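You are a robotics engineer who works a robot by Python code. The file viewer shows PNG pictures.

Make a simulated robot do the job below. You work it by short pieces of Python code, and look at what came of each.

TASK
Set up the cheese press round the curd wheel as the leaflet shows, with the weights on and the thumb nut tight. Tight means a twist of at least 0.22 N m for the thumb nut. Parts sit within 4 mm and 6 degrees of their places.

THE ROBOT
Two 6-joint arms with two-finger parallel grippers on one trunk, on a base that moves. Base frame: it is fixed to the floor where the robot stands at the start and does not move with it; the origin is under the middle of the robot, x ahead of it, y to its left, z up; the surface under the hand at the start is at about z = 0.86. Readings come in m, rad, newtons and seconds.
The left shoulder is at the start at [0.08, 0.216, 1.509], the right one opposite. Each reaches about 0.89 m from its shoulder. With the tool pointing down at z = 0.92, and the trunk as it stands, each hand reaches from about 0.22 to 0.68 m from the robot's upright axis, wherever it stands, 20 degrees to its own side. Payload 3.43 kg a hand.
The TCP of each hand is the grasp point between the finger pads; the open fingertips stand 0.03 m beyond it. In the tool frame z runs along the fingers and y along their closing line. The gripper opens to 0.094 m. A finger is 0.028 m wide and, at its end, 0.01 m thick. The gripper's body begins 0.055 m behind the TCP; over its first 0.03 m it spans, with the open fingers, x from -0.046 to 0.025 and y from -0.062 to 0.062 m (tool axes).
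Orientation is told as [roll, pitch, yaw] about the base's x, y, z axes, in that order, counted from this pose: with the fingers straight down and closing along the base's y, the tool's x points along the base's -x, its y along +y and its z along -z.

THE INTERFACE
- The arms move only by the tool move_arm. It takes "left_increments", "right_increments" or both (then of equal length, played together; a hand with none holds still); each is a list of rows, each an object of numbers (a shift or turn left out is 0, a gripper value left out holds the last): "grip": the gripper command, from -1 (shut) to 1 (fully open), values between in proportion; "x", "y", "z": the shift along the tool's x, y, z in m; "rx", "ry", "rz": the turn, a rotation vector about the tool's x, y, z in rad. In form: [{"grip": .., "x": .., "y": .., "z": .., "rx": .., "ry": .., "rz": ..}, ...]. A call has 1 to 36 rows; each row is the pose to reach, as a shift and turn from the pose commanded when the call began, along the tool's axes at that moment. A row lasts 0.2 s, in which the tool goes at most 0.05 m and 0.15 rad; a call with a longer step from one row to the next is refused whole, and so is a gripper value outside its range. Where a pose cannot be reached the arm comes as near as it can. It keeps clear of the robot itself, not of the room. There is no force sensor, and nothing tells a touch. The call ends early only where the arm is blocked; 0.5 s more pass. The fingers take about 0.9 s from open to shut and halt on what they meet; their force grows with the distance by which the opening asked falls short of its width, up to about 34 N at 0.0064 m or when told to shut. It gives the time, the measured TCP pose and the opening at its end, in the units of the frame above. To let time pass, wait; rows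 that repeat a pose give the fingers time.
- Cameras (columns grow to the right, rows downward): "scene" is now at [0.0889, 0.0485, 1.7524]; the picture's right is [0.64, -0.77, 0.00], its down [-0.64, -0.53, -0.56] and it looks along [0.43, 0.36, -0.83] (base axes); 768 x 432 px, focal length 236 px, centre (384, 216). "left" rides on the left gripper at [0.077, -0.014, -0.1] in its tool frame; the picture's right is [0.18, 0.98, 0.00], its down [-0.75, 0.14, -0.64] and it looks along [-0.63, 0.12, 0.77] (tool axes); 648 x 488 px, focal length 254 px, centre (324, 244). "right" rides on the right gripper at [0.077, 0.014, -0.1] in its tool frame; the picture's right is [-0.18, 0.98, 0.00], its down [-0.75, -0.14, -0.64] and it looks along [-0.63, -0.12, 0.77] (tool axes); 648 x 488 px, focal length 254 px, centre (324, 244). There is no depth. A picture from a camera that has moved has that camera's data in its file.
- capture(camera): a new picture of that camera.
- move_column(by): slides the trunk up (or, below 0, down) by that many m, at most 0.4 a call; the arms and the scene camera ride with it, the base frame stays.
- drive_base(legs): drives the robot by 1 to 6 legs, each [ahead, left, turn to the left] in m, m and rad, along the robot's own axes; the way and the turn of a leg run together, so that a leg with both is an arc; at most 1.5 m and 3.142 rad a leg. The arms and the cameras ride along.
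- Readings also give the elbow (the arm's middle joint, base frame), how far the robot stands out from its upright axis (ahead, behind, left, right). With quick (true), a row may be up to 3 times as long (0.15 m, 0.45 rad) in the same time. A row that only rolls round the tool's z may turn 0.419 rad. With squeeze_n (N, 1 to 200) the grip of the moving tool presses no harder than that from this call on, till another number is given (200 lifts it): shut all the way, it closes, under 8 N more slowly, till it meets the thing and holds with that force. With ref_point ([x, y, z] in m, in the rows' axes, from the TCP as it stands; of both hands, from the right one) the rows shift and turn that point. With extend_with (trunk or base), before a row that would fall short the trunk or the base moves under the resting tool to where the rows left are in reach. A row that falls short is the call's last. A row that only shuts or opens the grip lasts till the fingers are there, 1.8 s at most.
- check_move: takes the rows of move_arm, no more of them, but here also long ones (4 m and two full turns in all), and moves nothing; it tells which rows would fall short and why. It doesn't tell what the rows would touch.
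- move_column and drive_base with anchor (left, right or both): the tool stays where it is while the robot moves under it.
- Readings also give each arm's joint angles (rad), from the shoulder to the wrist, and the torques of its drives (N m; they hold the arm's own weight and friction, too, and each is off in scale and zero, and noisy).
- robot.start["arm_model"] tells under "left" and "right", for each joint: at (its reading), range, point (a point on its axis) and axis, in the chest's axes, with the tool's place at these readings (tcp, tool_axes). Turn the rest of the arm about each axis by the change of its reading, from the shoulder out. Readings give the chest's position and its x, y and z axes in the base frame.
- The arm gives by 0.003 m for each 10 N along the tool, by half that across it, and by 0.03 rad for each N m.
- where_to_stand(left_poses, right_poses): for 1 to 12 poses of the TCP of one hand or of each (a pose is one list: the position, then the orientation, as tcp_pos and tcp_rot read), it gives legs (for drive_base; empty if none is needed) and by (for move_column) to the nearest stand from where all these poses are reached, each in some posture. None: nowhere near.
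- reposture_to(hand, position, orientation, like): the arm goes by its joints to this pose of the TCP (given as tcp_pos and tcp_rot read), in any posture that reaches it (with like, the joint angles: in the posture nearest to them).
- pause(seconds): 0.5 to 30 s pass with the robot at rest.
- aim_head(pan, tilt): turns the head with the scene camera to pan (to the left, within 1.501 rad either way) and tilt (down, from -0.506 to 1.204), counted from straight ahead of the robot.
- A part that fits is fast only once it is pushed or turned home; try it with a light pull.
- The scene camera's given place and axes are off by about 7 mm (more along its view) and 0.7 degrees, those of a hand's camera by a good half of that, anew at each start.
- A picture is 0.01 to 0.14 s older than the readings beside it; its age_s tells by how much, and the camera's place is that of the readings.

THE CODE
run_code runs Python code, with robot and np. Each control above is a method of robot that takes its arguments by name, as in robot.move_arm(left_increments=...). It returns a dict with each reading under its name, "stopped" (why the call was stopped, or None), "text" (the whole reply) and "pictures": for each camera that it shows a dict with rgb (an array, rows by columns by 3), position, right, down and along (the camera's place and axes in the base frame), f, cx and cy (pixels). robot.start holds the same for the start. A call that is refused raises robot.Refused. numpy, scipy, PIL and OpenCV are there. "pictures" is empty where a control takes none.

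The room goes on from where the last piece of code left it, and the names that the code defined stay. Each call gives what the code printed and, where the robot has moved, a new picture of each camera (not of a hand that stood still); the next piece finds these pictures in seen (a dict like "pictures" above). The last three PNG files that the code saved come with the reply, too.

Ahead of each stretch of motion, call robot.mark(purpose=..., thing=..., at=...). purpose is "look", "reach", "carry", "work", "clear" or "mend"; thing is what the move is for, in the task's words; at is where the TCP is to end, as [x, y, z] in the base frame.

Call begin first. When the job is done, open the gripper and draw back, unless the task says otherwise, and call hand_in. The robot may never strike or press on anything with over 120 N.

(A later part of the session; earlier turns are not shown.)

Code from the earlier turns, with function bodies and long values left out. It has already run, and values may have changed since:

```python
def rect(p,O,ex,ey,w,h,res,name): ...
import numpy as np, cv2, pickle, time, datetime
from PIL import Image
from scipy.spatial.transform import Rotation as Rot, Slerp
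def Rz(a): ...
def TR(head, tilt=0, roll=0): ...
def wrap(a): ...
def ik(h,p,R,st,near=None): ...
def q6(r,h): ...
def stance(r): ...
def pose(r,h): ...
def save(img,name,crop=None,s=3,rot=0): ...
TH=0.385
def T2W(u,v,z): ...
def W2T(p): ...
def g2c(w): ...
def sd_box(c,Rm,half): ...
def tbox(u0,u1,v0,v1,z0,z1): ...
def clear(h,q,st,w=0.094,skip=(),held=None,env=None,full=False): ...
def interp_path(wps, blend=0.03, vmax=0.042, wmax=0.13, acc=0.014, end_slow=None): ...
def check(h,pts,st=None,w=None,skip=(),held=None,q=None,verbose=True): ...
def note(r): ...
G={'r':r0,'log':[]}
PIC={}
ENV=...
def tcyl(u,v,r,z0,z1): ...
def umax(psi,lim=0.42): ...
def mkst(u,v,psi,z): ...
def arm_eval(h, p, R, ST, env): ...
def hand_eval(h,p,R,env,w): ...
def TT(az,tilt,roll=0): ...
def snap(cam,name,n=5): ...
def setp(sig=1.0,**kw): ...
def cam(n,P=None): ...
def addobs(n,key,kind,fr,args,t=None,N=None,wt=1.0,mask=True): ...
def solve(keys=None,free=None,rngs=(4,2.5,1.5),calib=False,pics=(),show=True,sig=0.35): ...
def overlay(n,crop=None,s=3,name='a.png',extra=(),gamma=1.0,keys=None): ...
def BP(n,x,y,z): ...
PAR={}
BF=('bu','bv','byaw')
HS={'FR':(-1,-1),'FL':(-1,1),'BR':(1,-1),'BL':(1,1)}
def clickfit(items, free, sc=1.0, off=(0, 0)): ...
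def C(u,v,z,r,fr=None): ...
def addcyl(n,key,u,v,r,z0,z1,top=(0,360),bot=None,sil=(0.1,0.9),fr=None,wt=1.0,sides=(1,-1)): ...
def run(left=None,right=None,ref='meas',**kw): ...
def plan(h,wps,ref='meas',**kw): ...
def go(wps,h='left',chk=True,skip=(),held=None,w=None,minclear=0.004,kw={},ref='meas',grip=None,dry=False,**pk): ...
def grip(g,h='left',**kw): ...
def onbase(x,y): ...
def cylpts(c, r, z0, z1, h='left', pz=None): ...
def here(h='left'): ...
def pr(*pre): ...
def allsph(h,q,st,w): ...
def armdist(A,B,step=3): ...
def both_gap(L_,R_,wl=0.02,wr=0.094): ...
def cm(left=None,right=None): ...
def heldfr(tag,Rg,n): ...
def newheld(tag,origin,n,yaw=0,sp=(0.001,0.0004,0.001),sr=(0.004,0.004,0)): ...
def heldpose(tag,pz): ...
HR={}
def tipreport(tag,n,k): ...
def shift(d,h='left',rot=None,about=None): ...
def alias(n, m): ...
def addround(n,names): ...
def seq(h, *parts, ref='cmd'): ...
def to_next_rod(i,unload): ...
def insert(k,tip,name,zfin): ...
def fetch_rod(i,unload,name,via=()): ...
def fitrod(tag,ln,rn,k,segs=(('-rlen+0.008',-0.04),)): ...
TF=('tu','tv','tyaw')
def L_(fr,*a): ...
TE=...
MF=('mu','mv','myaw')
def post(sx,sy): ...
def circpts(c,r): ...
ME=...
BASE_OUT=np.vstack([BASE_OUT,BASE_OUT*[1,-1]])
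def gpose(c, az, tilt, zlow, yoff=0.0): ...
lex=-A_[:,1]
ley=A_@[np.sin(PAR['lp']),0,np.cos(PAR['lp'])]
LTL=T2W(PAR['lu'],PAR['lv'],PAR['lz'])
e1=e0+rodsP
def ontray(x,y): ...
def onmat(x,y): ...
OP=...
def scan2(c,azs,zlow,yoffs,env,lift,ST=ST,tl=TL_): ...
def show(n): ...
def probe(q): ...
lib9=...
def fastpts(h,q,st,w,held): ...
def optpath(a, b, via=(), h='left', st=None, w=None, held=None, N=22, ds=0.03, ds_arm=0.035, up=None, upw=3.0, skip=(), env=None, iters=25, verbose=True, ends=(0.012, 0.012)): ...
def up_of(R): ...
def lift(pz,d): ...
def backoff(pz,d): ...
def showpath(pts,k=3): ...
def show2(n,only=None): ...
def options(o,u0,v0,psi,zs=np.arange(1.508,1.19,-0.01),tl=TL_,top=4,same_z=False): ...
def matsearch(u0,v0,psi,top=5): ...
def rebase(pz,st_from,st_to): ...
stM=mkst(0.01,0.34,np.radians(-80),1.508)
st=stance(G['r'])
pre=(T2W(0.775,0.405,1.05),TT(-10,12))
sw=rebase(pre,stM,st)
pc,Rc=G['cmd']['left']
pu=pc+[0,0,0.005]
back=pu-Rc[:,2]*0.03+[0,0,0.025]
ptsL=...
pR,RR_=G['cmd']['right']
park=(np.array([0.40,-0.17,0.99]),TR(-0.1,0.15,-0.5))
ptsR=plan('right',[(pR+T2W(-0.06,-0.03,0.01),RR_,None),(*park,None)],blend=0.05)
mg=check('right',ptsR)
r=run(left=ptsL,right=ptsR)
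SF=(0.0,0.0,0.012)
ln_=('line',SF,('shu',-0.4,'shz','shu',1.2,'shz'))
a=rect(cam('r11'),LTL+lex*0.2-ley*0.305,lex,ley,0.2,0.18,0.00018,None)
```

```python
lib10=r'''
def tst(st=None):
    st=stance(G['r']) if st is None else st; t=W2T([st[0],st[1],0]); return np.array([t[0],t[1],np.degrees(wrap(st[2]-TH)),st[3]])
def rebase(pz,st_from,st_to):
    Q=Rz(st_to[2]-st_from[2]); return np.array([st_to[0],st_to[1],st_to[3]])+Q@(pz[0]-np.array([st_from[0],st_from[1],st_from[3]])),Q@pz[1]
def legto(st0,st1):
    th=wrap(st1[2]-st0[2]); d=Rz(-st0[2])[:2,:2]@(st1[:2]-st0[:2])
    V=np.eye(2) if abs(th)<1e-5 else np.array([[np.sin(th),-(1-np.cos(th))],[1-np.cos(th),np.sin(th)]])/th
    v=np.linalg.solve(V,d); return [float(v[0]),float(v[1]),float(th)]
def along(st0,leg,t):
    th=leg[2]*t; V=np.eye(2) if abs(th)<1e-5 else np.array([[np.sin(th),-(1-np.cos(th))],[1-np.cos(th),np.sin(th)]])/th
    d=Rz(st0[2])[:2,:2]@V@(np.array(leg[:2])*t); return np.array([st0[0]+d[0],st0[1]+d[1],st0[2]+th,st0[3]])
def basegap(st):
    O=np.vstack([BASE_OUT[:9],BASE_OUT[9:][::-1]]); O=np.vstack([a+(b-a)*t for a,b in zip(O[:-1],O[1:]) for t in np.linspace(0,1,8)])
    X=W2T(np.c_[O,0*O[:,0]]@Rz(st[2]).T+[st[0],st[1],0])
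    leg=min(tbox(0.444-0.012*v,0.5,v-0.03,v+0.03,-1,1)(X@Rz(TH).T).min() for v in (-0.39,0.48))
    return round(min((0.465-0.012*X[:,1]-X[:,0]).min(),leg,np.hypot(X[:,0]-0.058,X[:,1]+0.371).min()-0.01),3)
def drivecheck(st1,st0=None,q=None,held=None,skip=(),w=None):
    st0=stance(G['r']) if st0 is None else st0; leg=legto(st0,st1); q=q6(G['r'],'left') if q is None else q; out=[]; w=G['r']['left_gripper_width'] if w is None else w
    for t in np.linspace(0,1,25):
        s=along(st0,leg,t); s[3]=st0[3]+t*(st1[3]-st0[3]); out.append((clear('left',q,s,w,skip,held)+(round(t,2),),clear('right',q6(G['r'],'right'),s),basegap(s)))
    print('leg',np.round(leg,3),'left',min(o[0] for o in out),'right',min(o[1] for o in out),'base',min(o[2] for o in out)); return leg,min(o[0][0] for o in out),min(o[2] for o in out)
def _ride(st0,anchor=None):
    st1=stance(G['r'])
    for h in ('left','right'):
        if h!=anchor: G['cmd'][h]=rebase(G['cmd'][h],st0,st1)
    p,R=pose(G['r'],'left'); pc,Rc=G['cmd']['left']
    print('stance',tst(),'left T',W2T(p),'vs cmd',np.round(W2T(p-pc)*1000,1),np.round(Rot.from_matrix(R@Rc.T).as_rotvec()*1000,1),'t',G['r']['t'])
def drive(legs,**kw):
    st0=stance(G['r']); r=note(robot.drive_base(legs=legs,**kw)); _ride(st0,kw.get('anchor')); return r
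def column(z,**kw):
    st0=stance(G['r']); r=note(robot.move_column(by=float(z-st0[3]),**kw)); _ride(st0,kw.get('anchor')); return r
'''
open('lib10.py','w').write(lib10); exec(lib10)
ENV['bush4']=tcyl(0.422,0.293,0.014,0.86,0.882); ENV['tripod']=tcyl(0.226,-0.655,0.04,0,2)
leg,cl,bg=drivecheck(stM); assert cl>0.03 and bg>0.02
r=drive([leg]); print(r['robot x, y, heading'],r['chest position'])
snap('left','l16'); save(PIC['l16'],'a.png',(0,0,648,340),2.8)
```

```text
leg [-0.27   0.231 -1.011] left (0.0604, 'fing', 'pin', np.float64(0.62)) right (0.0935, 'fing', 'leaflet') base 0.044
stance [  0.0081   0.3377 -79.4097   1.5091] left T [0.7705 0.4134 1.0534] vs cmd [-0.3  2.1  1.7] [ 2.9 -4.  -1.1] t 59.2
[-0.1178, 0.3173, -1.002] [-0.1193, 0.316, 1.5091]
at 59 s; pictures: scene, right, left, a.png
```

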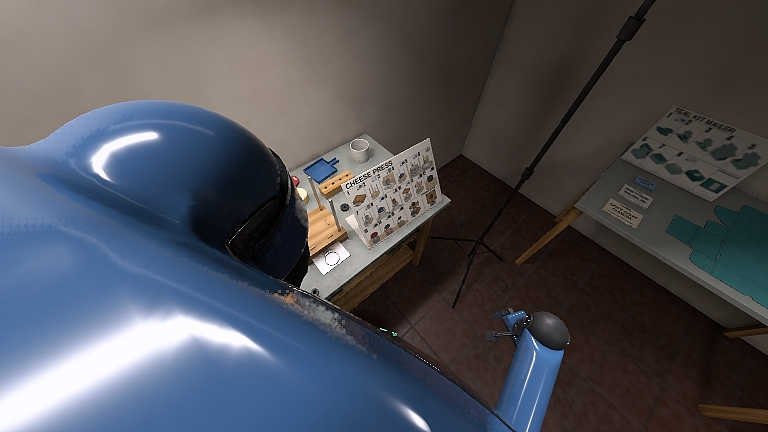

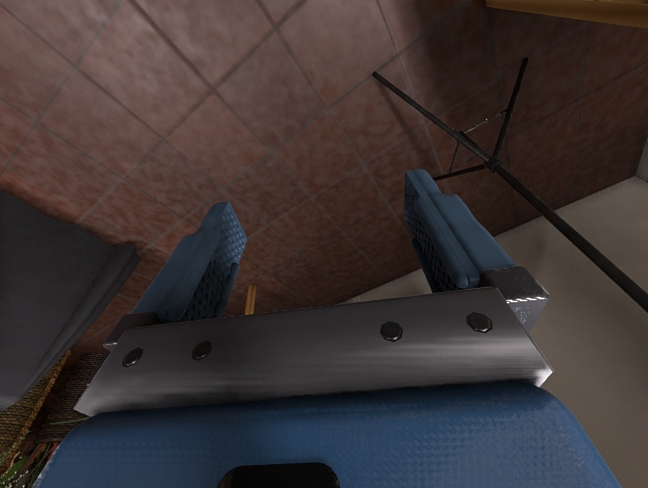

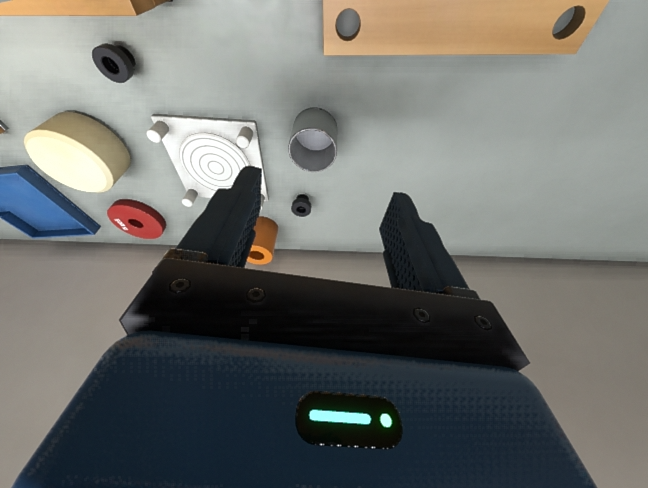

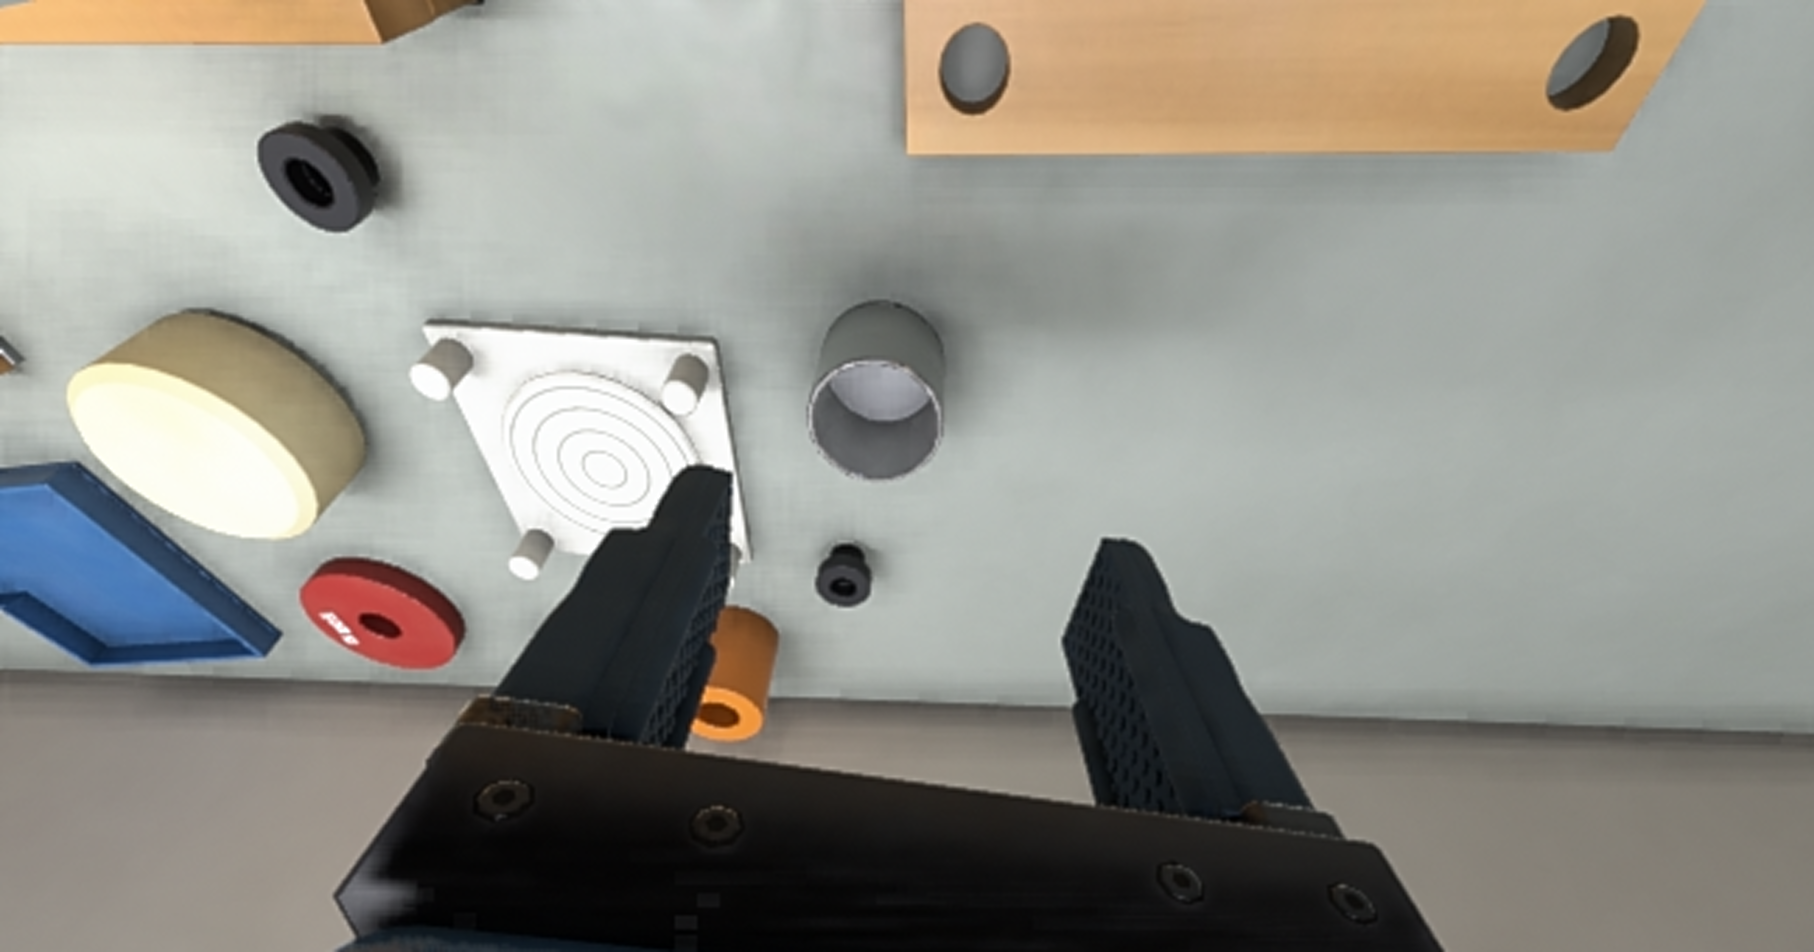

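```python
n='l16'; addround(n,('red','curd','cup'))
for k in ('F','R'): addobs(n,'mat'+k,'line',MF,ME[k])
addobs(n,'matp1-1',*post(1,-1)); addobs(n,'baseB','line',BF,('bx','-by','bz','bx','by','bz'),(0.6,0.97)); addobs(n,'traybackb','line',TF,TE['backb'],wt=0.5); addobs(n,'trayfar','line',TF,TE['far'])
setp(0.01,b1u=0.921,b1v=0.374,b2u=0.993,b2v=0.2,b3u=0.757,b3v=0.218,b4u=0.422,b4v=0.293,bsz=0.882,bsR=0.014,bsi=0.0068,bsr=0.0088,bsf=0.01)
A=(2.8,(0,0))
clickfit([('l16',C('b3u','b3v','bsz','bsR'),[(258,160),(290,124),(362,200),(338,232),(285,208)],*A),('l16',C('b3u','b3v','bsz','bsi'),[(285,175),(303,157),(334,190),(318,206)],*A),('l9',C('b3u','b3v','bsz','bsR'),[(681,20),(745,76),(700,62)],5,(180,30)),('l16',C('b1u','b1v','bsz','bsR'),[(816,585),(844,606),(871,585)],*A),('l2',C('b1u','b1v','bsz','bsR'),[(1533,428),(1555,442),(1600,418)],*A),('l2',C('b2u','b2v','bsz','bsR'),[(1178,445),(1200,461),(1225,445)],*A),('l9',C('b2u','b2v','bsz','bsR'),[(828,672),(862,694),(895,672)],5,(180,30))],['b1u','b1v','b2u','b2v','b3u','b3v','bsz','bsR','bsi'])
def addbush(n,i,hole_=False):
    u,v='b%du'%i,'b%dv'%i; addobs(n,'bush%d'%i,'arc',None,(u,v,'bsz','bsR'),(85,275)); addobs(n,'bush%db'%i,'arc',None,(u,v,'bsz-bsf','bsR'),(45,80),4,wt=0.5); addobs(n,'bush%dc'%i,'arc',None,(u,v,'bsz-bsf','bsR'),(-80,-45),4,wt=0.5)
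    if hole_: addobs(n,'bush%dh'%i,'circ',None,(u,v,'bsz','bsi'))
addbush('l16',3,True); addbush('l16',1)
for m in ('l2','l3','l9'): addbush(m,1); addbush(m,2)
addbush('r2',1); addobs('l9','bush3','arc',None,('b3u','b3v','bsz','bsR'),(150,275))
setp(0.01,pu=0.657,pv=0.51,pz=0.874,phr=0.0095,pinr=0.009,pinz=0.93,stz=0.95,str_=0.005); setp(pyaw=(0.03,0.05)); PF=('pu','pv','pyaw')
def phole(k,z='pz'): return C('%d*hx'%HS[k][0],'%d*hy'%HS[k][1],z,'phr',PF)
clickfit([('l16',phole('BR'),[(940,70),(1010,70),(975,23),(975,114)],*A),('l16',phole('BL'),[(1547,95),(1638,30),(1620,16),(1565,110)],*A),('l1',phole('FR'),[(1313,303),(1374,283),(1355,264),(1330,322)],*A),('l1',phole('BR'),[(1227,575),(1268,565),(1250,555),(1243,585)],*A)],['pu','pv','pyaw','pz','phr'])
setp(0.005,px=0.0894,py=0.1044)
PE={'F':('-px','-py','pz','-px','py','pz'),'B':('px','-py','pz','px','py','pz'),'R':('-px','-py','pz','px','-py','pz'),'L':('-px','py','pz','px','py','pz')}
for m,hs,es in [('l16',('BR','BL'),('B',('R',(0.8,0.97)),('L',(0.8,0.97)))),('l1',('FR','BR'),(('B',(0.05,0.7)),'F','R')),('l13',('BR',),(('B',(0.05,0.6)),'R')),('l15',('FL','BL'),('L','B'))]:
    for k in hs: addobs(m,'ph'+k,*phole(k))
    for k in es:
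        k,t=k if isinstance(k,tuple) else (k,None); addobs(m,'pe'+k,'line',PF,PE[k],t)
clickfit([('l1',C(0,0,'pinz','pinr',PF),[(1545,543),(1560,520),(1595,511),(1605,522)],*A),('l1',C(0,0,'stz','str_',PF),[(1587,572),(1600,578),(1620,564)],*A)],['pinz','pinr','stz'])
for m in ('l1','l13','l14'): addcyl(m,'pin',0,0,'pinr','pz','pinz',top=(-70,70),fr=PF); addcyl(m,'stud',0,0,'str_','pinz','stz',top=(110,250),sil=(0.5,0.9),fr=PF,wt=0.5)
addobs('l14','phBR',*phole('BR')); addobs('l14','peR','line',PF,PE['R']); addobs('l14','peB','line',PF,PE['B'],(0.05,0.6))
t0=time.time(); solve(calib=True,rngs=(2.5,1.5),show=False); print(time.time()-t0); pr('l16_','l15_','left','b','p','st','cp','mu','mv','myaw','cu','tu','tv','tyaw')
overlay('l16',(0,0,648,260),2.8,'a.png'); overlay('l14',(440,0,648,150),4,'b.png');
```

```text
{'b1u': 0.9221, 'b1v': 0.3749, 'b2u': 0.9929, 'b2v': 0.1992, 'b3u': 0.7534, 'b3v': 0.2135, 'bsz': 0.8813, 'bsR': 0.0144, 'bsi': 0.007} max res 1.1
{'pu': 0.6525, 'pv': 0.5065, 'pyaw': 0.0312, 'pz': 0.8746, 'phr': 0.01} max res 1.1
{'pinz': 0.9338, 'pinr': 0.0091, 'stz': 0.9539} max res 1.0
6.485504150390625
left0=-0.0023(0.2)  left1=0.0007(0.1)  left2=-0.0051(0.3)  left3=0.0108(0.4)  left4=0.0083(0.5)  left5=0.0008(0.5)  bu=0.6254(0.2)  bv=0.1720(0.2)  bz=0.9176(0.3)  bx=0.0899(0.1)  by=0.1049(0.1)  byaw=0.0159(0.6)  cuu=0.8443(0.3)  cuv=0.1230(0.2)  cuz=0.9090(0.3)  cur=0.0401(0.0)  cpu=0.8175(0.3)  cpv=0.3941(0.2)  cpz=0.9022(0.4)  cpr=0.0248(0.1)  tu=0.9495(0.4)  tv=-0.0481(0.2)  tyaw=1.7072(1.9)  mu=0.8636(0.3)  mv=0.2699(0.2)  myaw=-0.0323(1.2)  l16_0=0.0008(0.2)  l16_1=-0.0009(0.2)  l16_2=-0.0013(0.2)  l16_3=0.0000(0.7)  l16_4=0.0006(0.6)  l16_5=-0.0007(0.5)  b1u=0.9206(0.4)  b1v=0.3743(0.3)  b2u=0.9921(0.5)  b2v=0.1993(0.3)  b3u=0.7537(0.3)  b3v=0.2140(0.2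)  b4u=0.4220(0.0)  b4v=0.2930(0.0)  bsz=0.8828(0.4)  bsR=0.0137(0.1)  bsi=0.0065(0.1)  bsr=0.0088(0.0)  bsf=0.0084(0.3)  pu=0.6529(0.3)  pv=0.5056(0.3)  pz=0.8743(0.4)  phr=0.0099(0.0)  pinr=0.0099(0.0)  pinz=0.9361(0.4)  stz=0.9555(0.4)  str_=0.0047(0.1)  pyaw=0.0294(0.8)  px=0.0879(0.1)  py=0.1049(0.1)  l15_0=-0.0004(0.4)  l15_1=0.0004(0.4)  l15_2=-0.0002(0.4)  l15_3=0.0002(1.0)  l15_4=0.0005(0.8)  l15_5=0.0004(0.8)
at 59 s; pictures: a.png, b.png
```

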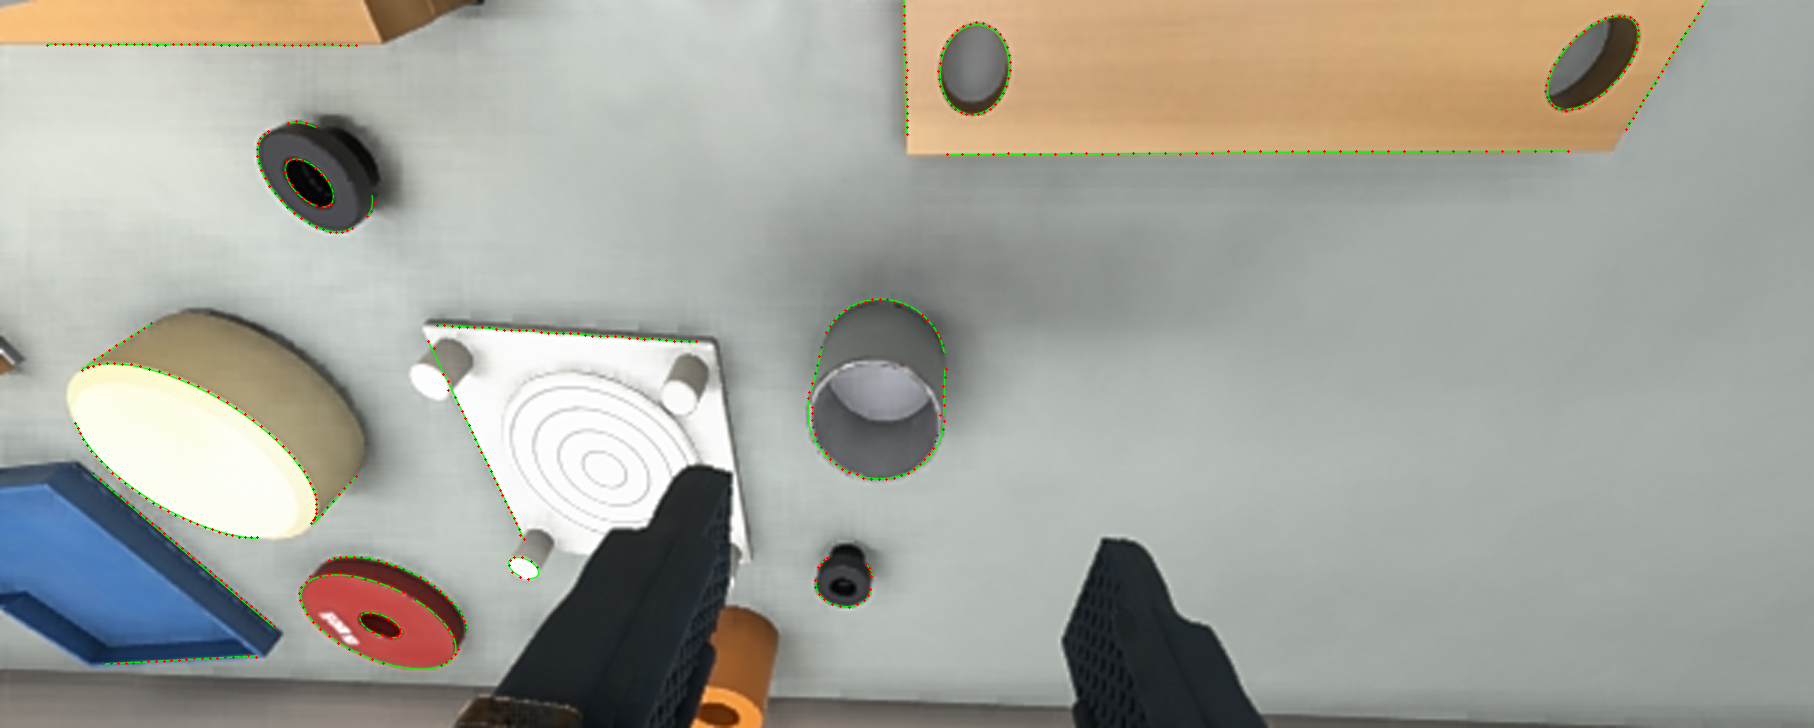

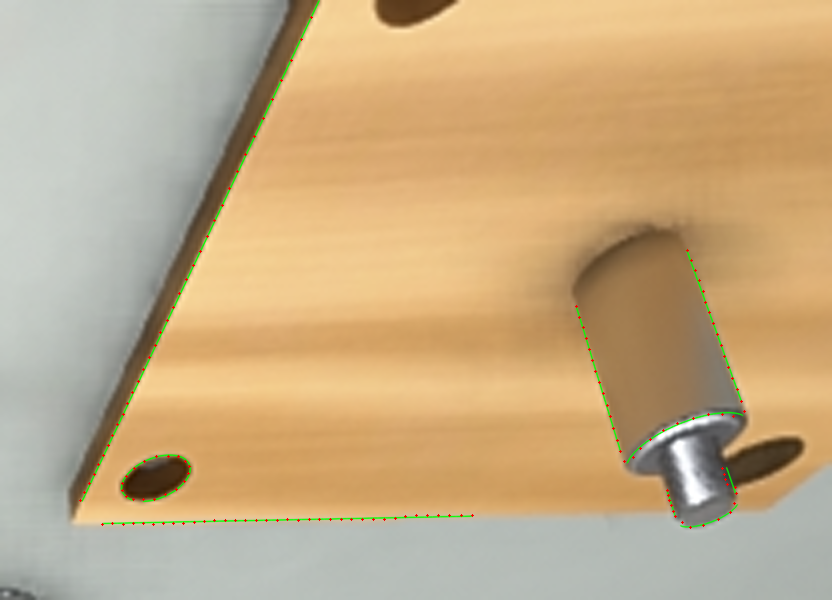

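```python
t_=tst(); options(OP['cup'],t_[0],t_[1],t_[2],zs=np.array([1.508]),tl=[6,12,18,25],top=5)
addobs('r2','ringi','arc',BF,('ringx','ringy','ringz','ringi'),(100,260)); addobs('r2','ringo','arc',BF,('ringx','ringy','ringz','ringo'),(-70,70)); addobs('l0','ringi','arc',BF,('ringx','ringy','ringz','ringi'),(100,260)); addobs('l0','ringo','arc',BF,('ringx','ringy','ringz','ringo'),(-70,70)); addobs('l1','ringi','arc',BF,('ringx','ringy','ringz','ringi'),(110,250))
solve(lambda k:k[1].startswith('ring'),free=['ringx','ringy','ringz','ringo','ringi'],rngs=(1.5,1.2))
```

```text
tilt   6 yo 0.000 pick                                                                | place az-180:46@1.51 az75:44@1.51 az-165:41@1.51 az90:31@1.51
  tilt  12 yo 0.000 pick az-15:85@1.51 az0:74@1.51 az15:66@1.51 az30:58@1.51            | place az-180:37@1.51 az-165:28@1.51 az75:23@1.51
  tilt  18 yo 0.000 pick az-30:88@1.51 az-15:74@1.51 az0:62@1.51 az15:52@1.51 az30:44@1.51 | place az60:51@1.51 az-165:16@1.51
  tilt  25 yo 0.000 pick az-30:75@1.51 az-15:74@1.51 az0:58@1.51 az15:43@1.51 az30:30@1.51 | place az60:40@1.51
edges 183 median |res| px 0.19 bad: []
ringi=0.0271(0.1)  ringo=0.0292(0.1)  ringx=-0.1274(0.1)  ringy=0.0001(0.1)  ringz=0.8743(0.3)
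at 59 s; pictures: none, as the robot has not moved
```

```python
ENV['bush1']=tcyl(PAR['b1u'],PAR['b1v'],0.014,0.86,0.883); ENV['bush2']=tcyl(PAR['b2u'],PAR['b2v'],0.014,0.86,0.883); ENV['bush3']=tcyl(PAR['b3u'],PAR['b3v'],0.014,0.86,0.883)
cc=(PAR['cpu'],PAR['cpv']); g=gpose(cc,-15,18,0.879); ring=onbase(PAR['ringx'],PAR['ringy']); pl=gpose(ring,58,18,0.879+0.006)
robot.mark(purpose='reach',thing='cup',at=g[0].tolist())
ptsA=plan('left',[(lift(backoff(g,0.02),0.045)[0],g[1],None),(*g,None,0.018)],blend=0.03,acc=0.009); mgA=check('left',ptsA)
HELD=cylpts(cc,0.025,0.86,0.903,pz=g); env={k:v for k,v in ENV.items() if k not in('cup',)}
wps=optpath(lift(g,0.05),lift(pl,0.045),via=[(T2W(0.65,0.39,1.04),TT(10,18)),(T2W(0.47,0.33,1.02),TT(40,18))],held=HELD,w=0.05,up=up_of(g[1]),env=env,ds=0.03)
path=[(*lift(g,0.05),None)]+wps+[(*lift(pl,0.015),None,0.012)]
pts=interp_path([(*g,None)]+path,blend=0.015,acc=0.01); check('left',pts,held=HELD,w=0.05,q=mgA[3],skip=('cup',('held','table'),('held','stand'))); showpath(pts,4)
```

```text
left rows 9 joint margin (0.192, 8, array([ 1.601 ,  0.5962,  0.6943,  0.1677, -1.0158, -0.5456])) max dq (0.11, 3) 
  clear [(0.0121, 'fing', 'cup', 7), (0.0129, 'fing', 'mat', 8), (0.019, 'fing', 'table', 8), (0.0572, 'body', 'cup', 8), (0.0616, 'fing', 'plate', 8)]
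optpath it 7 cost 7.87 len 0.54
left rows 20 joint margin (0.048, 17, array([ 0.6978, -0.1719,  1.8693, -0.3156, -1.7314,  1.6546])) max dq (0.23, 3) 
  clear [(-0.0039, 'fing', 'base', 19), (0.0075, 'held', 'rodFL', 10), (0.011, 'held', 'base', 17), (0.0141, 'fing', 'cleats', 18), (0.0151, 'fing', 'rodFL', 11)]
    [0.813 0.395 0.924] lean  18 toward  -15, cam side  165
    [0.751 0.378 1.022] lean  18 toward    3, cam side -177
    [0.643 0.332 1.106] lean  19 toward   33, cam side -148
    [0.534 0.215 1.076] lean  19 toward   41, cam side -136
    [0.495 0.166 0.967] lean  18 toward   59, cam side -123
    [0.495 0.166 0.933] lean  18 toward   58, cam side -122
at 59 s; pictures: none, as the robot has not moved
```

```python
lib9=lib9.replace("ravel()*40,","ravel()*120,"); open('lib9.py','w').write(lib9); exec(lib9)
g=gpose(cc,0,-7,0.879); pl=gpose(ring,0,-7,0.885); DZ=0.115
stL=stance(G['r']).copy(); stL[3]-=DZ; print(ik('left',*g,stL),ik('left',*pl,stance(G['r'])),ik('left',*lift(pl,0.04),stance(G['r'])))
ptsA=plan('left',[(*lift(g,DZ),None)],acc=0.009); mgA=check('left',ptsA); drivecheck(stL,q=mgA[3])
HELD=cylpts(cc,0.025,0.86,0.903,pz=g)
wps=optpath(lift(g,DZ),lift(pl,0.045),via=[(T2W(0.62,0.40,1.02),TT(0,0)),(T2W(0.47,0.33,1.0),TT(0,0))],held=HELD,w=0.05,up=up_of(g[1]),upw=1.5,env=env,ds=0.025)
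path=wps+[(*lift(pl,0.013),None,0.012)]
pts=interp_path([(*lift(g,DZ),None)]+path,blend=0.015,acc=0.01); check('left',pts,held=HELD,w=0.05,q=mgA[3],skip=('cup',('held','table'),('held','stand'))); showpath(pts,3)
print(clear('left',ik('left',*pl,stance(G['r']))[0],stance(G['r']),0.066,skip=('cup',),full=True)[:4])
```

```text
(array([ 1.5408,  0.9173,  0.486 , -0.0188, -1.5239, -0.1529]), np.float64(0.061036791649291544)) (array([ 0.9681, -0.1048,  1.7132,  0.05  , -1.7199,  0.4225]), np.float64(0.11515441256312599)) (array([ 0.9681, -0.1066,  1.8402,  0.0514, -1.845 ,  0.429 ]), np.float64(0.11341712169027353))
left rows 7 joint margin (0.061, 6, array([ 1.5408,  0.9173,  0.486 , -0.0188, -1.5239, -0.1529])) max dq (0.18, 4) 
  clear [(0.0883, 'elbow', 'rodFL', 1), (0.091, 'fore', 'rodFL', 0), (0.0921, 'fing', 'cup', 6), (0.0964, 'body', 'rodBL', 0), (0.1028, 'cam', 'rodBL', 5)]
leg [0. 0. 0.] left (0.0119, 'fing', 'cup', np.float64(0.88)) right (0.4083, 'fing', 'table') base 0.153
optpath it 19 cost 15.56 len 0.56
left rows 20 joint margin (-0.004, 11, array([ 1.3042, -0.2242,  1.9636, -0.0604, -1.922 , -0.08  ])) max dq (0.25, 13) 
  clear [(0.0084, 'wrist', 'rodFL', 11), (0.011, 'held', 'base', 17), (0.0162, 'body', 'rodFR', 17), (0.0182, 'body', 'rodFL', 16), (0.0211, 'fing', 'base', 19)]
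    [0.809 0.396 1.023] lean   7 toward  179, cam side  179
    [0.722 0.408 1.006] lean   7 toward  172, cam side  172
    [0.603 0.416 0.986] lean   7 toward  166, cam side  163
    [0.503 0.359 0.968] lean   9 toward -165, cam side  164
    [0.468 0.263 0.961] lean  14 toward  132, cam side  175
    [0.486 0.176 0.958] lean   9 toward  151, cam side -178
    [0.5   0.17  0.939] lean   7 toward  180, cam side  180
    [0.5   0.17  0.929] lean   7 toward  180, cam side  180
[(0.01, 'fing', 'stand'), (0.0162, 'body', 'rodFR'), (0.0182, 'body', 'rodFL'), (0.0196, 'fing', 'base')]
at 59 s; pictures: none, as the robot has not moved
```

```python
for via in ([(T2W(0.68,0.34,1.09),TT(0,8)),(T2W(0.625,0.25,1.10),TT(0,15)),(T2W(0.58,0.175,1.08),TT(0,15))],[(T2W(0.80,0.25,1.03),TT(0,0)),(T2W(0.76,0.172,1.02),TT(0,0)),(T2W(0.56,0.172,1.0),TT(0,0))]):
    wps=optpath(lift(g,DZ),lift(pl,0.045),via=via,held=HELD,w=0.05,up=up_of(g[1]),upw=1.0,env=env,ds=0.025,iters=35)
    pts=interp_path([(*lift(g,DZ),None)]+wps+[(*lift(pl,0.013),None,0.012)],blend=0.012,acc=0.01); check('left',pts,held=HELD,w=0.05,q=mgA[3],skip=('cup',('held','table'),('held','stand'))); showpath(pts,3)
    G.setdefault('alt',[]).append(wps)
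```

```text
optpath it 12 cost 10.22 len 0.54
left rows 19 joint margin (0.078, 10, array([ 1.0263, -0.0223,  2.1994,  0.0399, -1.9292,  0.382 ])) max dq (0.28, 3) 
  clear [(0.0094, 'held', 'base', 14), (0.0162, 'body', 'rodFR', 15), (0.0169, 'body', 'rodFL', 12), (0.0203, 'held', 'cleats', 14), (0.0211, 'fing', 'base', 18)]
    [0.809 0.391 1.029] lean   7 toward -180, cam side -180
    [0.73  0.369 1.059] lean   1 toward -129, cam side -179
    [0.639 0.301 1.085] lean  11 toward   -1, cam side -177
    [0.599 0.191 1.104] lean  15 toward  -13, cam side -176
    [0.527 0.168 1.036] lean   4 toward  -28, cam side -180
    [0.501 0.17  0.961] lean   7 toward -180, cam side -180
    [0.5   0.17  0.929] lean   7 toward  180, cam side  180
    [0.5   0.17  0.929] lean   7 toward  180, cam side  180
optpath it 11 cost 13.21 len 0.51
left rows 18 joint margin (0.079, 11, array([ 1.0221,  0.0347,  1.8647,  0.0012, -1.9286,  0.3754])) max dq (0.19, 7) 
  clear [(0.0053, 'held', 'base', 13), (0.0129, 'held', 'cleats', 13), (0.0161, 'body', 'rodBR', 9), (0.0161, 'body', 'rodFR', 14), (0.0169, 'body', 'rodFL', 11)]
    [0.818 0.383 1.028] lean   7 toward -180, cam side -180
    [0.806 0.297 1.047] lean   4 toward -177, cam side -178
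    [0.763 0.187 1.041] lean   2 toward  166, cam side  179
    [0.644 0.174 1.035] lean   1 toward   90, cam side  179
    [0.536 0.171 0.992] lean   4 toward  176, cam side -180
    [0.5  0.17 0.95] lean   7 toward  180, cam side  180
    [0.5   0.17  0.929] lean   7 toward  180, cam side  180
at 59 s; pictures: none, as the robot has not moved
```

```python
wps=optpath(lift(g,DZ),lift(pl,0.07),via=[(T2W(0.68,0.34,1.09),TT(0,8)),(T2W(0.625,0.25,1.10),TT(0,15)),(T2W(0.58,0.175,1.08),TT(0,15))],held=HELD,w=0.05,up=up_of(g[1]),upw=1.5,env=env,ds=0.025,iters=35)
r=run(left=ptsA); z0=stance(G['r'])[3]
column(z0-DZ); print('off grasp pose mm',np.round(W2T(pose(G['r'],'left')[0]-g[0])*1000,1)); snap('left','l17')
assert np.linalg.norm(pose(G['r'],'left')[0]-g[0])<0.004
r=grip(-1); assert 0.045<r['left_gripper_width']<0.054
snap('left','l18'); del ENV['cup']
robot.mark(purpose='carry',thing='cup',at=pl[0].tolist())
column(z0)
pts=plan('left',wps+[(*lift(pl,0.013),None,0.012)],blend=0.012,acc=0.009,vmax=0.035); mg=check('left',pts,held=HELD,w=0.05,skip=(('held','table'),('held','stand'))); assert mg[0]>0.04 and mg[1]>0.009
cm(pts); r=run(left=pts); snap('left','l19'); save(PIC['l19'],'a.png',(130,0,530,300),3)
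```

```text
optpath it 12 cost 8.35 len 0.52
left T [0.8193 0.3952 1.0261] vs aim mm [-0.1  1.1  0.6] vs cmd [-0.1  1.1  0.6] rot mrad [ 3.  -1.2 -3.4] w 0.0746 chest z 1.5074 t 61.0
stance [  0.0099   0.3395 -79.3811   1.3943] left T [0.821  0.3956 0.9125] vs cmd [2.2 1.1 0.1] [ 2.5 -3.5 -5.1] t 62.9
off grasp pose mm [1.6 1.5 2. ]
width 0.0487 T [0.8201 0.3954 0.9113]
stance [  0.0103   0.339  -79.3811   1.5064] left T [0.8206 0.3954 1.023 ] vs cmd [ 0.9  1.6 -1.5] [ 1.9  0.6 -6.2] t 66.9
left rows 23 joint margin (0.059, 14, array([ 0.9353, -0.1605,  2.1801,  0.0327, -1.943 ,  0.2922])) max dq (0.25, 3) 
  clear [(0.011, 'held', 'base', 19), (0.0161, 'body', 'rodFR', 17), (0.0182, 'body', 'rodFL', 18), (0.0211, 'fing', 'base', 22), (0.023, 'fing', 'stand', 22)]
every row is in reach
left T [0.501  0.1707 0.927 ] vs aim mm [ 1.   0.7 -2.5] vs cmd [ 1.   0.7 -2.5] rot mrad [ 4.  -2.2 -3.5] w 0.0483 chest z 1.5064 t 71.9
at 72 s; pictures: scene, left, a.png
```

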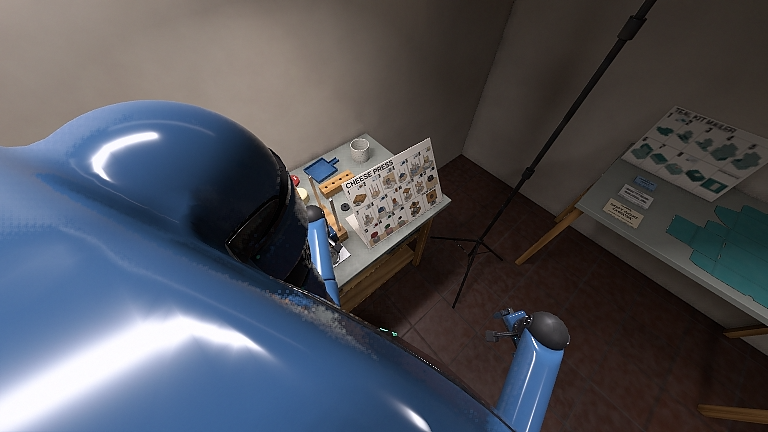

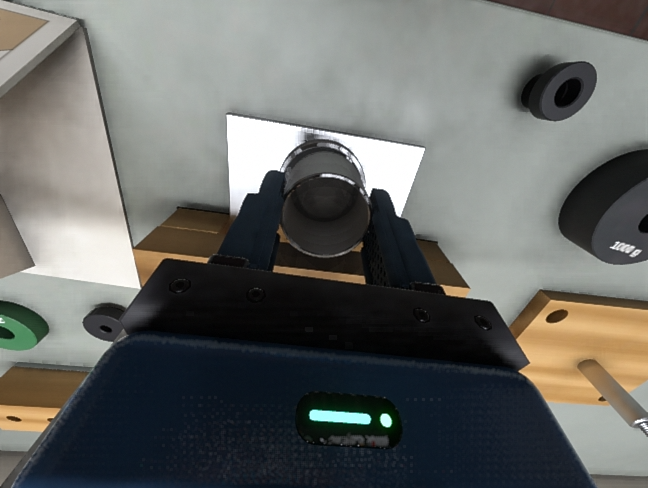

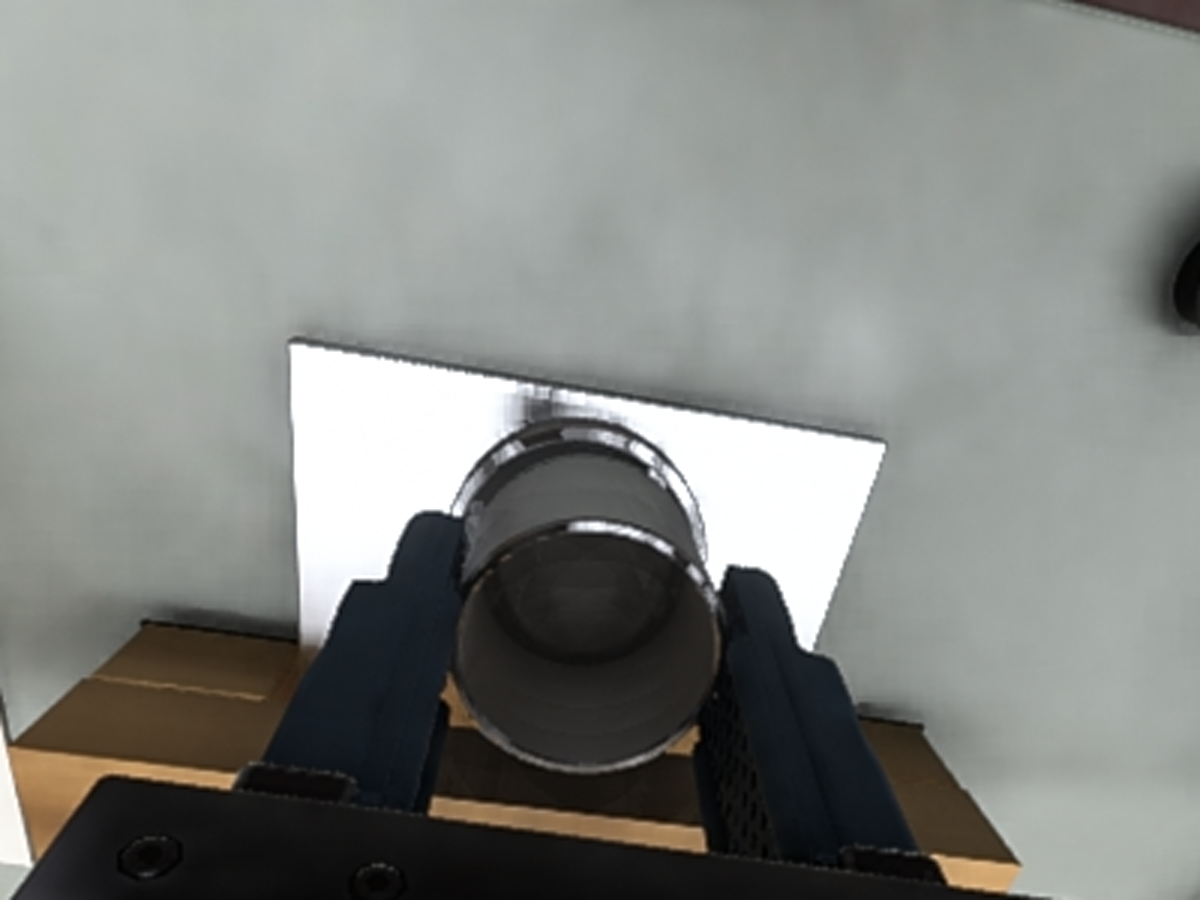

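```python
setp(0.005,sx=-0.167,sy=0.06,sz=0.866)
SE={'F':('sx','-sy','sz','sx','sy','sz'),'L':('sx','sy','sz',-0.10,'sy','sz'),'R':('sx','-sy','sz',-0.10,'-sy','sz')}
clickfit([('l19',L_(BF,*SE['F']),[(291,344),(884,444)],3,(130,0)),('l19',L_(BF,*SE['R']),[(291,344),(299,600)],3,(130,0)),('l19',L_(BF,*SE['L']),[(884,444),(820,640)],3,(130,0)),('r2',L_(BF,*SE['F']),[(97,115),(90,760)],3.5,(160,0)),('r2',L_(BF,*SE['L']),[(97,115),(370,268)],3.5,(160,0)),('r2',L_(BF,*SE['R']),[(90,760),(350,776)],3.5,(160,0))],['sx','sy','sz'])
for m in ('r2','l19','l0'):
    for k in SE: addobs(m,'st'+k,'line',BF,SE[k],(0.05,0.8) if k!='F' else None)
addobs('l19','baseF','line',BF,('-bx','-by','bz','-bx','by','bz'),(0.01,0.99)); addobs('l19','basevFR','line',BF,('-bx','-by','tz','-bx','-by','bz')); addobs('l19','basevFL','line',BF,('-bx','by','tz','-bx','by','bz'))
addobs('l19','ringo','arc',BF,('ringx','ringy','ringz','ringo'),(-70,70)); addbush('l19',4,True)
addobs('l19','phFR',*phole('FR')); addobs('l19','peR','line',PF,PE['R'],(0.02,0.3))
setp(0.01,blu=0.476,blv=0.397,blz=0.888,blr=0.039)
addcyl('l19','black','blu','blv','blr','tz','blz',top=(-80,80),bot=(-60,60),sil=None); addobs('l0','black_top','circ',None,('blu','blv','blz','blr')); addobs('l0','blackh','circ',None,('blu','blv','blz','wh'))
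newheld('CU',(*cc,PAR['tz']),'l18',sp=(0.002,0.0004,0.002),sr=(0.005,0.02,0)); fr=heldfr('CU',HR['CU'],'l19')
addobs('l19','hcup','arc',fr,(0,0,'cpz-tz','cpr'),(100,260),mask=False); addobs('l19','hcupb','arc',fr,(0,0,0.001,'cpr'),(-50,50))
solve(lambda k:k[0]=='l19' or k[1].startswith(('st','black')) and not k[1].startswith('stud'),free=['b4u','b4v','blu','blv','blz','blr','sx','sy','sz']+['CU'+k for k in 'xyzab'],pics=['l19'],rngs=(5,3,2,1.5)); pr('l19_')
o,A=heldpose('CU','l19'); print('cup bottom',W2T(o),'vs ring mm',np.round((W2T(o)[:2]-ring)*1000,1),'lean',W2T(A[:,2]))
overlay('l19',(130,40,648,330),3,'a.png');
```

```text
{'sx': -0.1613, 'sy': 0.0646, 'sz': 0.8652} max res 2.4
edges 601 median |res| px 0.25 bad: [(('l19', 'bush4b'), 4, 0.8)]
CUa=-0.0002(4.4)  CUb=0.0106(17.2)  CUx=-0.0027(0.2)  CUy=0.0000(0.1)  CUz=0.0483(0.6)  b4u=0.4193(0.1)  b4v=0.2919(0.2)  blr=0.0381(0.1)  blu=0.4760(0.1)  blv=0.3960(0.1)  blz=0.8905(0.2)  sx=-0.1620(0.1)  sy=0.0645(0.1)  sz=0.8657(0.1)
l19_0=-0.0009(0.1)  l19_1=0.0005(0.1)  l19_2=0.0007(0.2)  l19_3=-0.0001(0.6)  l19_4=0.0002(0.9)  l19_5=-0.0023(0.4)
cup bottom [0.4973 0.1717 0.8794] vs ring mm [-0.8  1.6] lean [0.0092 0.0009 1.    ]
at 72 s; pictures: a.png
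```

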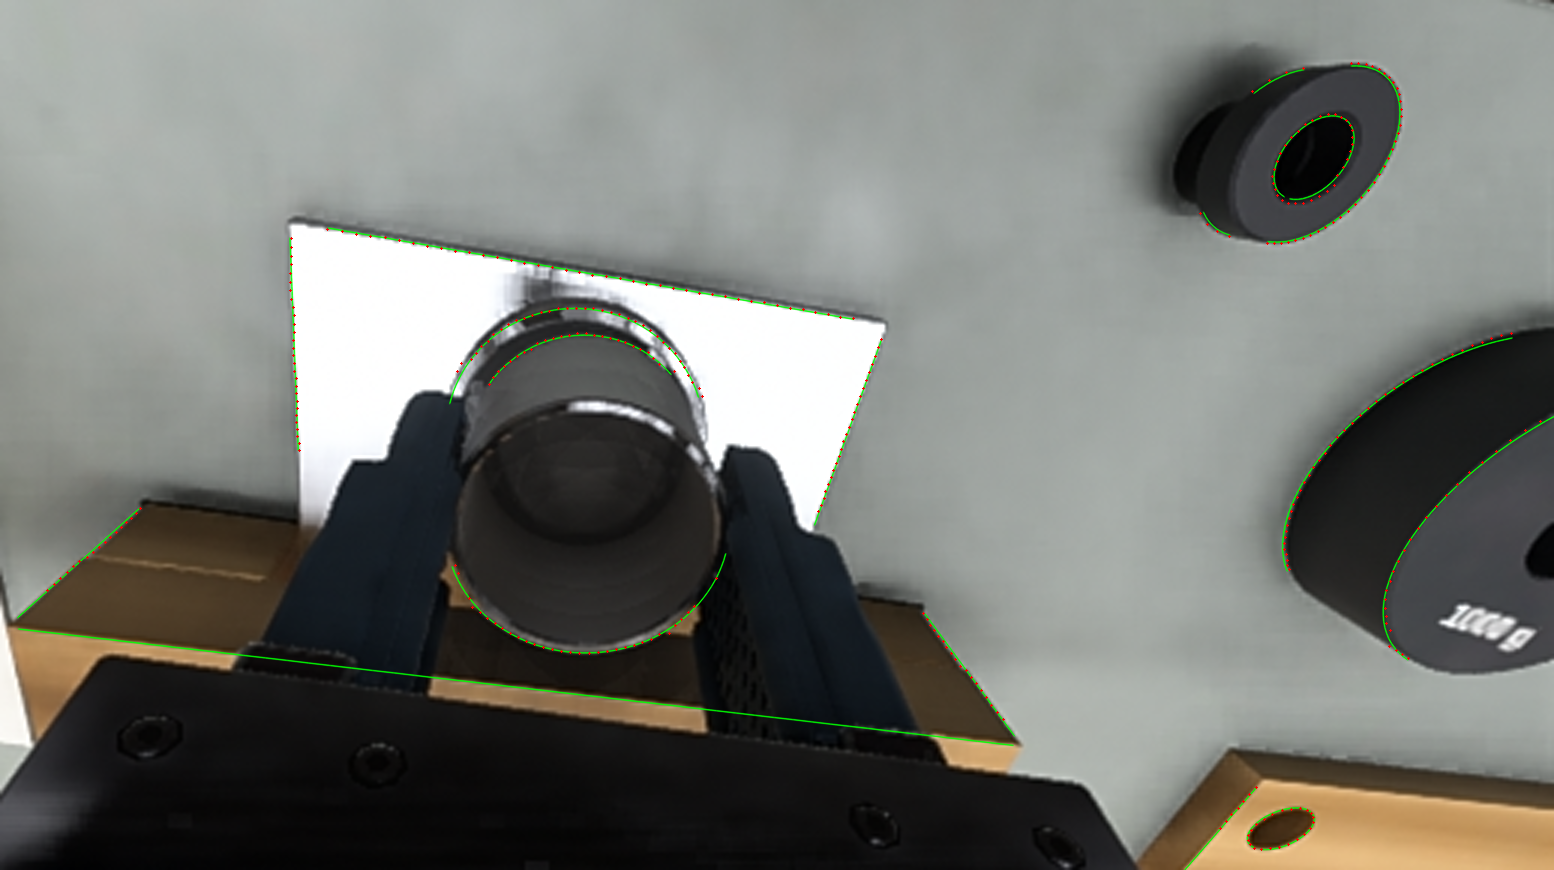

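```python
p1,R1=shift([0,-0.0015,-0.002]); p2,_=shift([0,-0.0015,-0.0125])
r=go([(p1,R1,None),(p2,R1,None)],chk=False,vmax=0.008,acc=0.006,blend=0); print(r['left_joint torques'])
snap('left','l20'); save(PIC['l20'],'a.png',(250,110,400,280),4)
ENV['tray']=sd_box(T2W(PAR['tu'],PAR['tv'],0.868),Rz(TH+PAR['tyaw']),[0.062,0.062,0.008]); ENV['cup']=tcyl(*ring,0.025,0.866,0.909)
def stancescan(pz,env,vs,pss,lim=0.448,top=6,liftz=0.0,mgmin=0.05,zs=np.arange(1.508,1.14,-0.004)):
    out=[]
    for v in vs:
        for ps in pss:
            u=umax(np.radians(ps),0.465)
            while basegap(mkst(u,v,np.radians(ps),1.5))<0.465-lim and u>0: u-=0.002
            ST_=np.array([mkst(u,v,np.radians(ps),z) for z in zs]); cl,mg=arm_eval('left',*pz,ST_,env); cl=np.where(mg>mgmin,cl,-1); i=np.argmax(cl)
            out.append((round(float(cl[i]),3),'u %.3f v %.2f psi %d z %.3f'%(u,v,ps,zs[i])))
    out.sort(reverse=True); return out[:top]
for t in (-8,0,8):
    pz=gpose(ontray(-0.089,0),np.degrees(PAR['tyaw']),t,0.862); print(t,'hand',hand_eval('left',*pz,e1,0),stancescan(pz,e1,(-0.02,0.02,0.06,0.1,0.14),(-85,-80,-75),top=5))
```

```text
left T [0.499  0.1701 0.9183] vs aim mm [-0.9  1.6  1.3] vs cmd [-0.9  1.6  1.3] rot mrad [ 4.  -2.2 -5.5] w 0.0483 chest z 1.5065 t 72.6
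[-0.08, 5.21, 0.09, 5.13, 0.15, 0.17, -0.04]
-8 hand 0.019928953733271915 [(0.048, 'u 0.154 v 0.10 psi -85 z 1.412'), (0.048, 'u 0.154 v 0.06 psi -85 z 1.428'), (0.048, 'u 0.154 v 0.02 psi -85 z 1.440'), (0.048, 'u 0.154 v -0.02 psi -85 z 1.444'), (0.048, 'u 0.152 v 0.14 psi -85 z 1.388')]
0 hand 0.01855618325810887 [(0.043, 'u 0.154 v 0.10 psi -85 z 1.392'), (0.043, 'u 0.154 v 0.06 psi -85 z 1.412'), (0.043, 'u 0.154 v 0.02 psi -85 z 1.424'), (0.043, 'u 0.154 v -0.02 psi -85 z 1.436'), (0.043, 'u 0.149 v 0.06 psi -80 z 1.400')]
8 hand 0.01668169284218693 [(0.039, 'u 0.154 v 0.10 psi -85 z 1.360'), (0.039, 'u 0.154 v 0.06 psi -85 z 1.388'), (0.039, 'u 0.154 v 0.02 psi -85 z 1.408'), (0.039, 'u 0.154 v -0.02 psi -85 z 1.420'), (0.039, 'u 0.149 v 0.06 psi -80 z 1.372')]
at 73 s; pictures: scene, left, a.png
```

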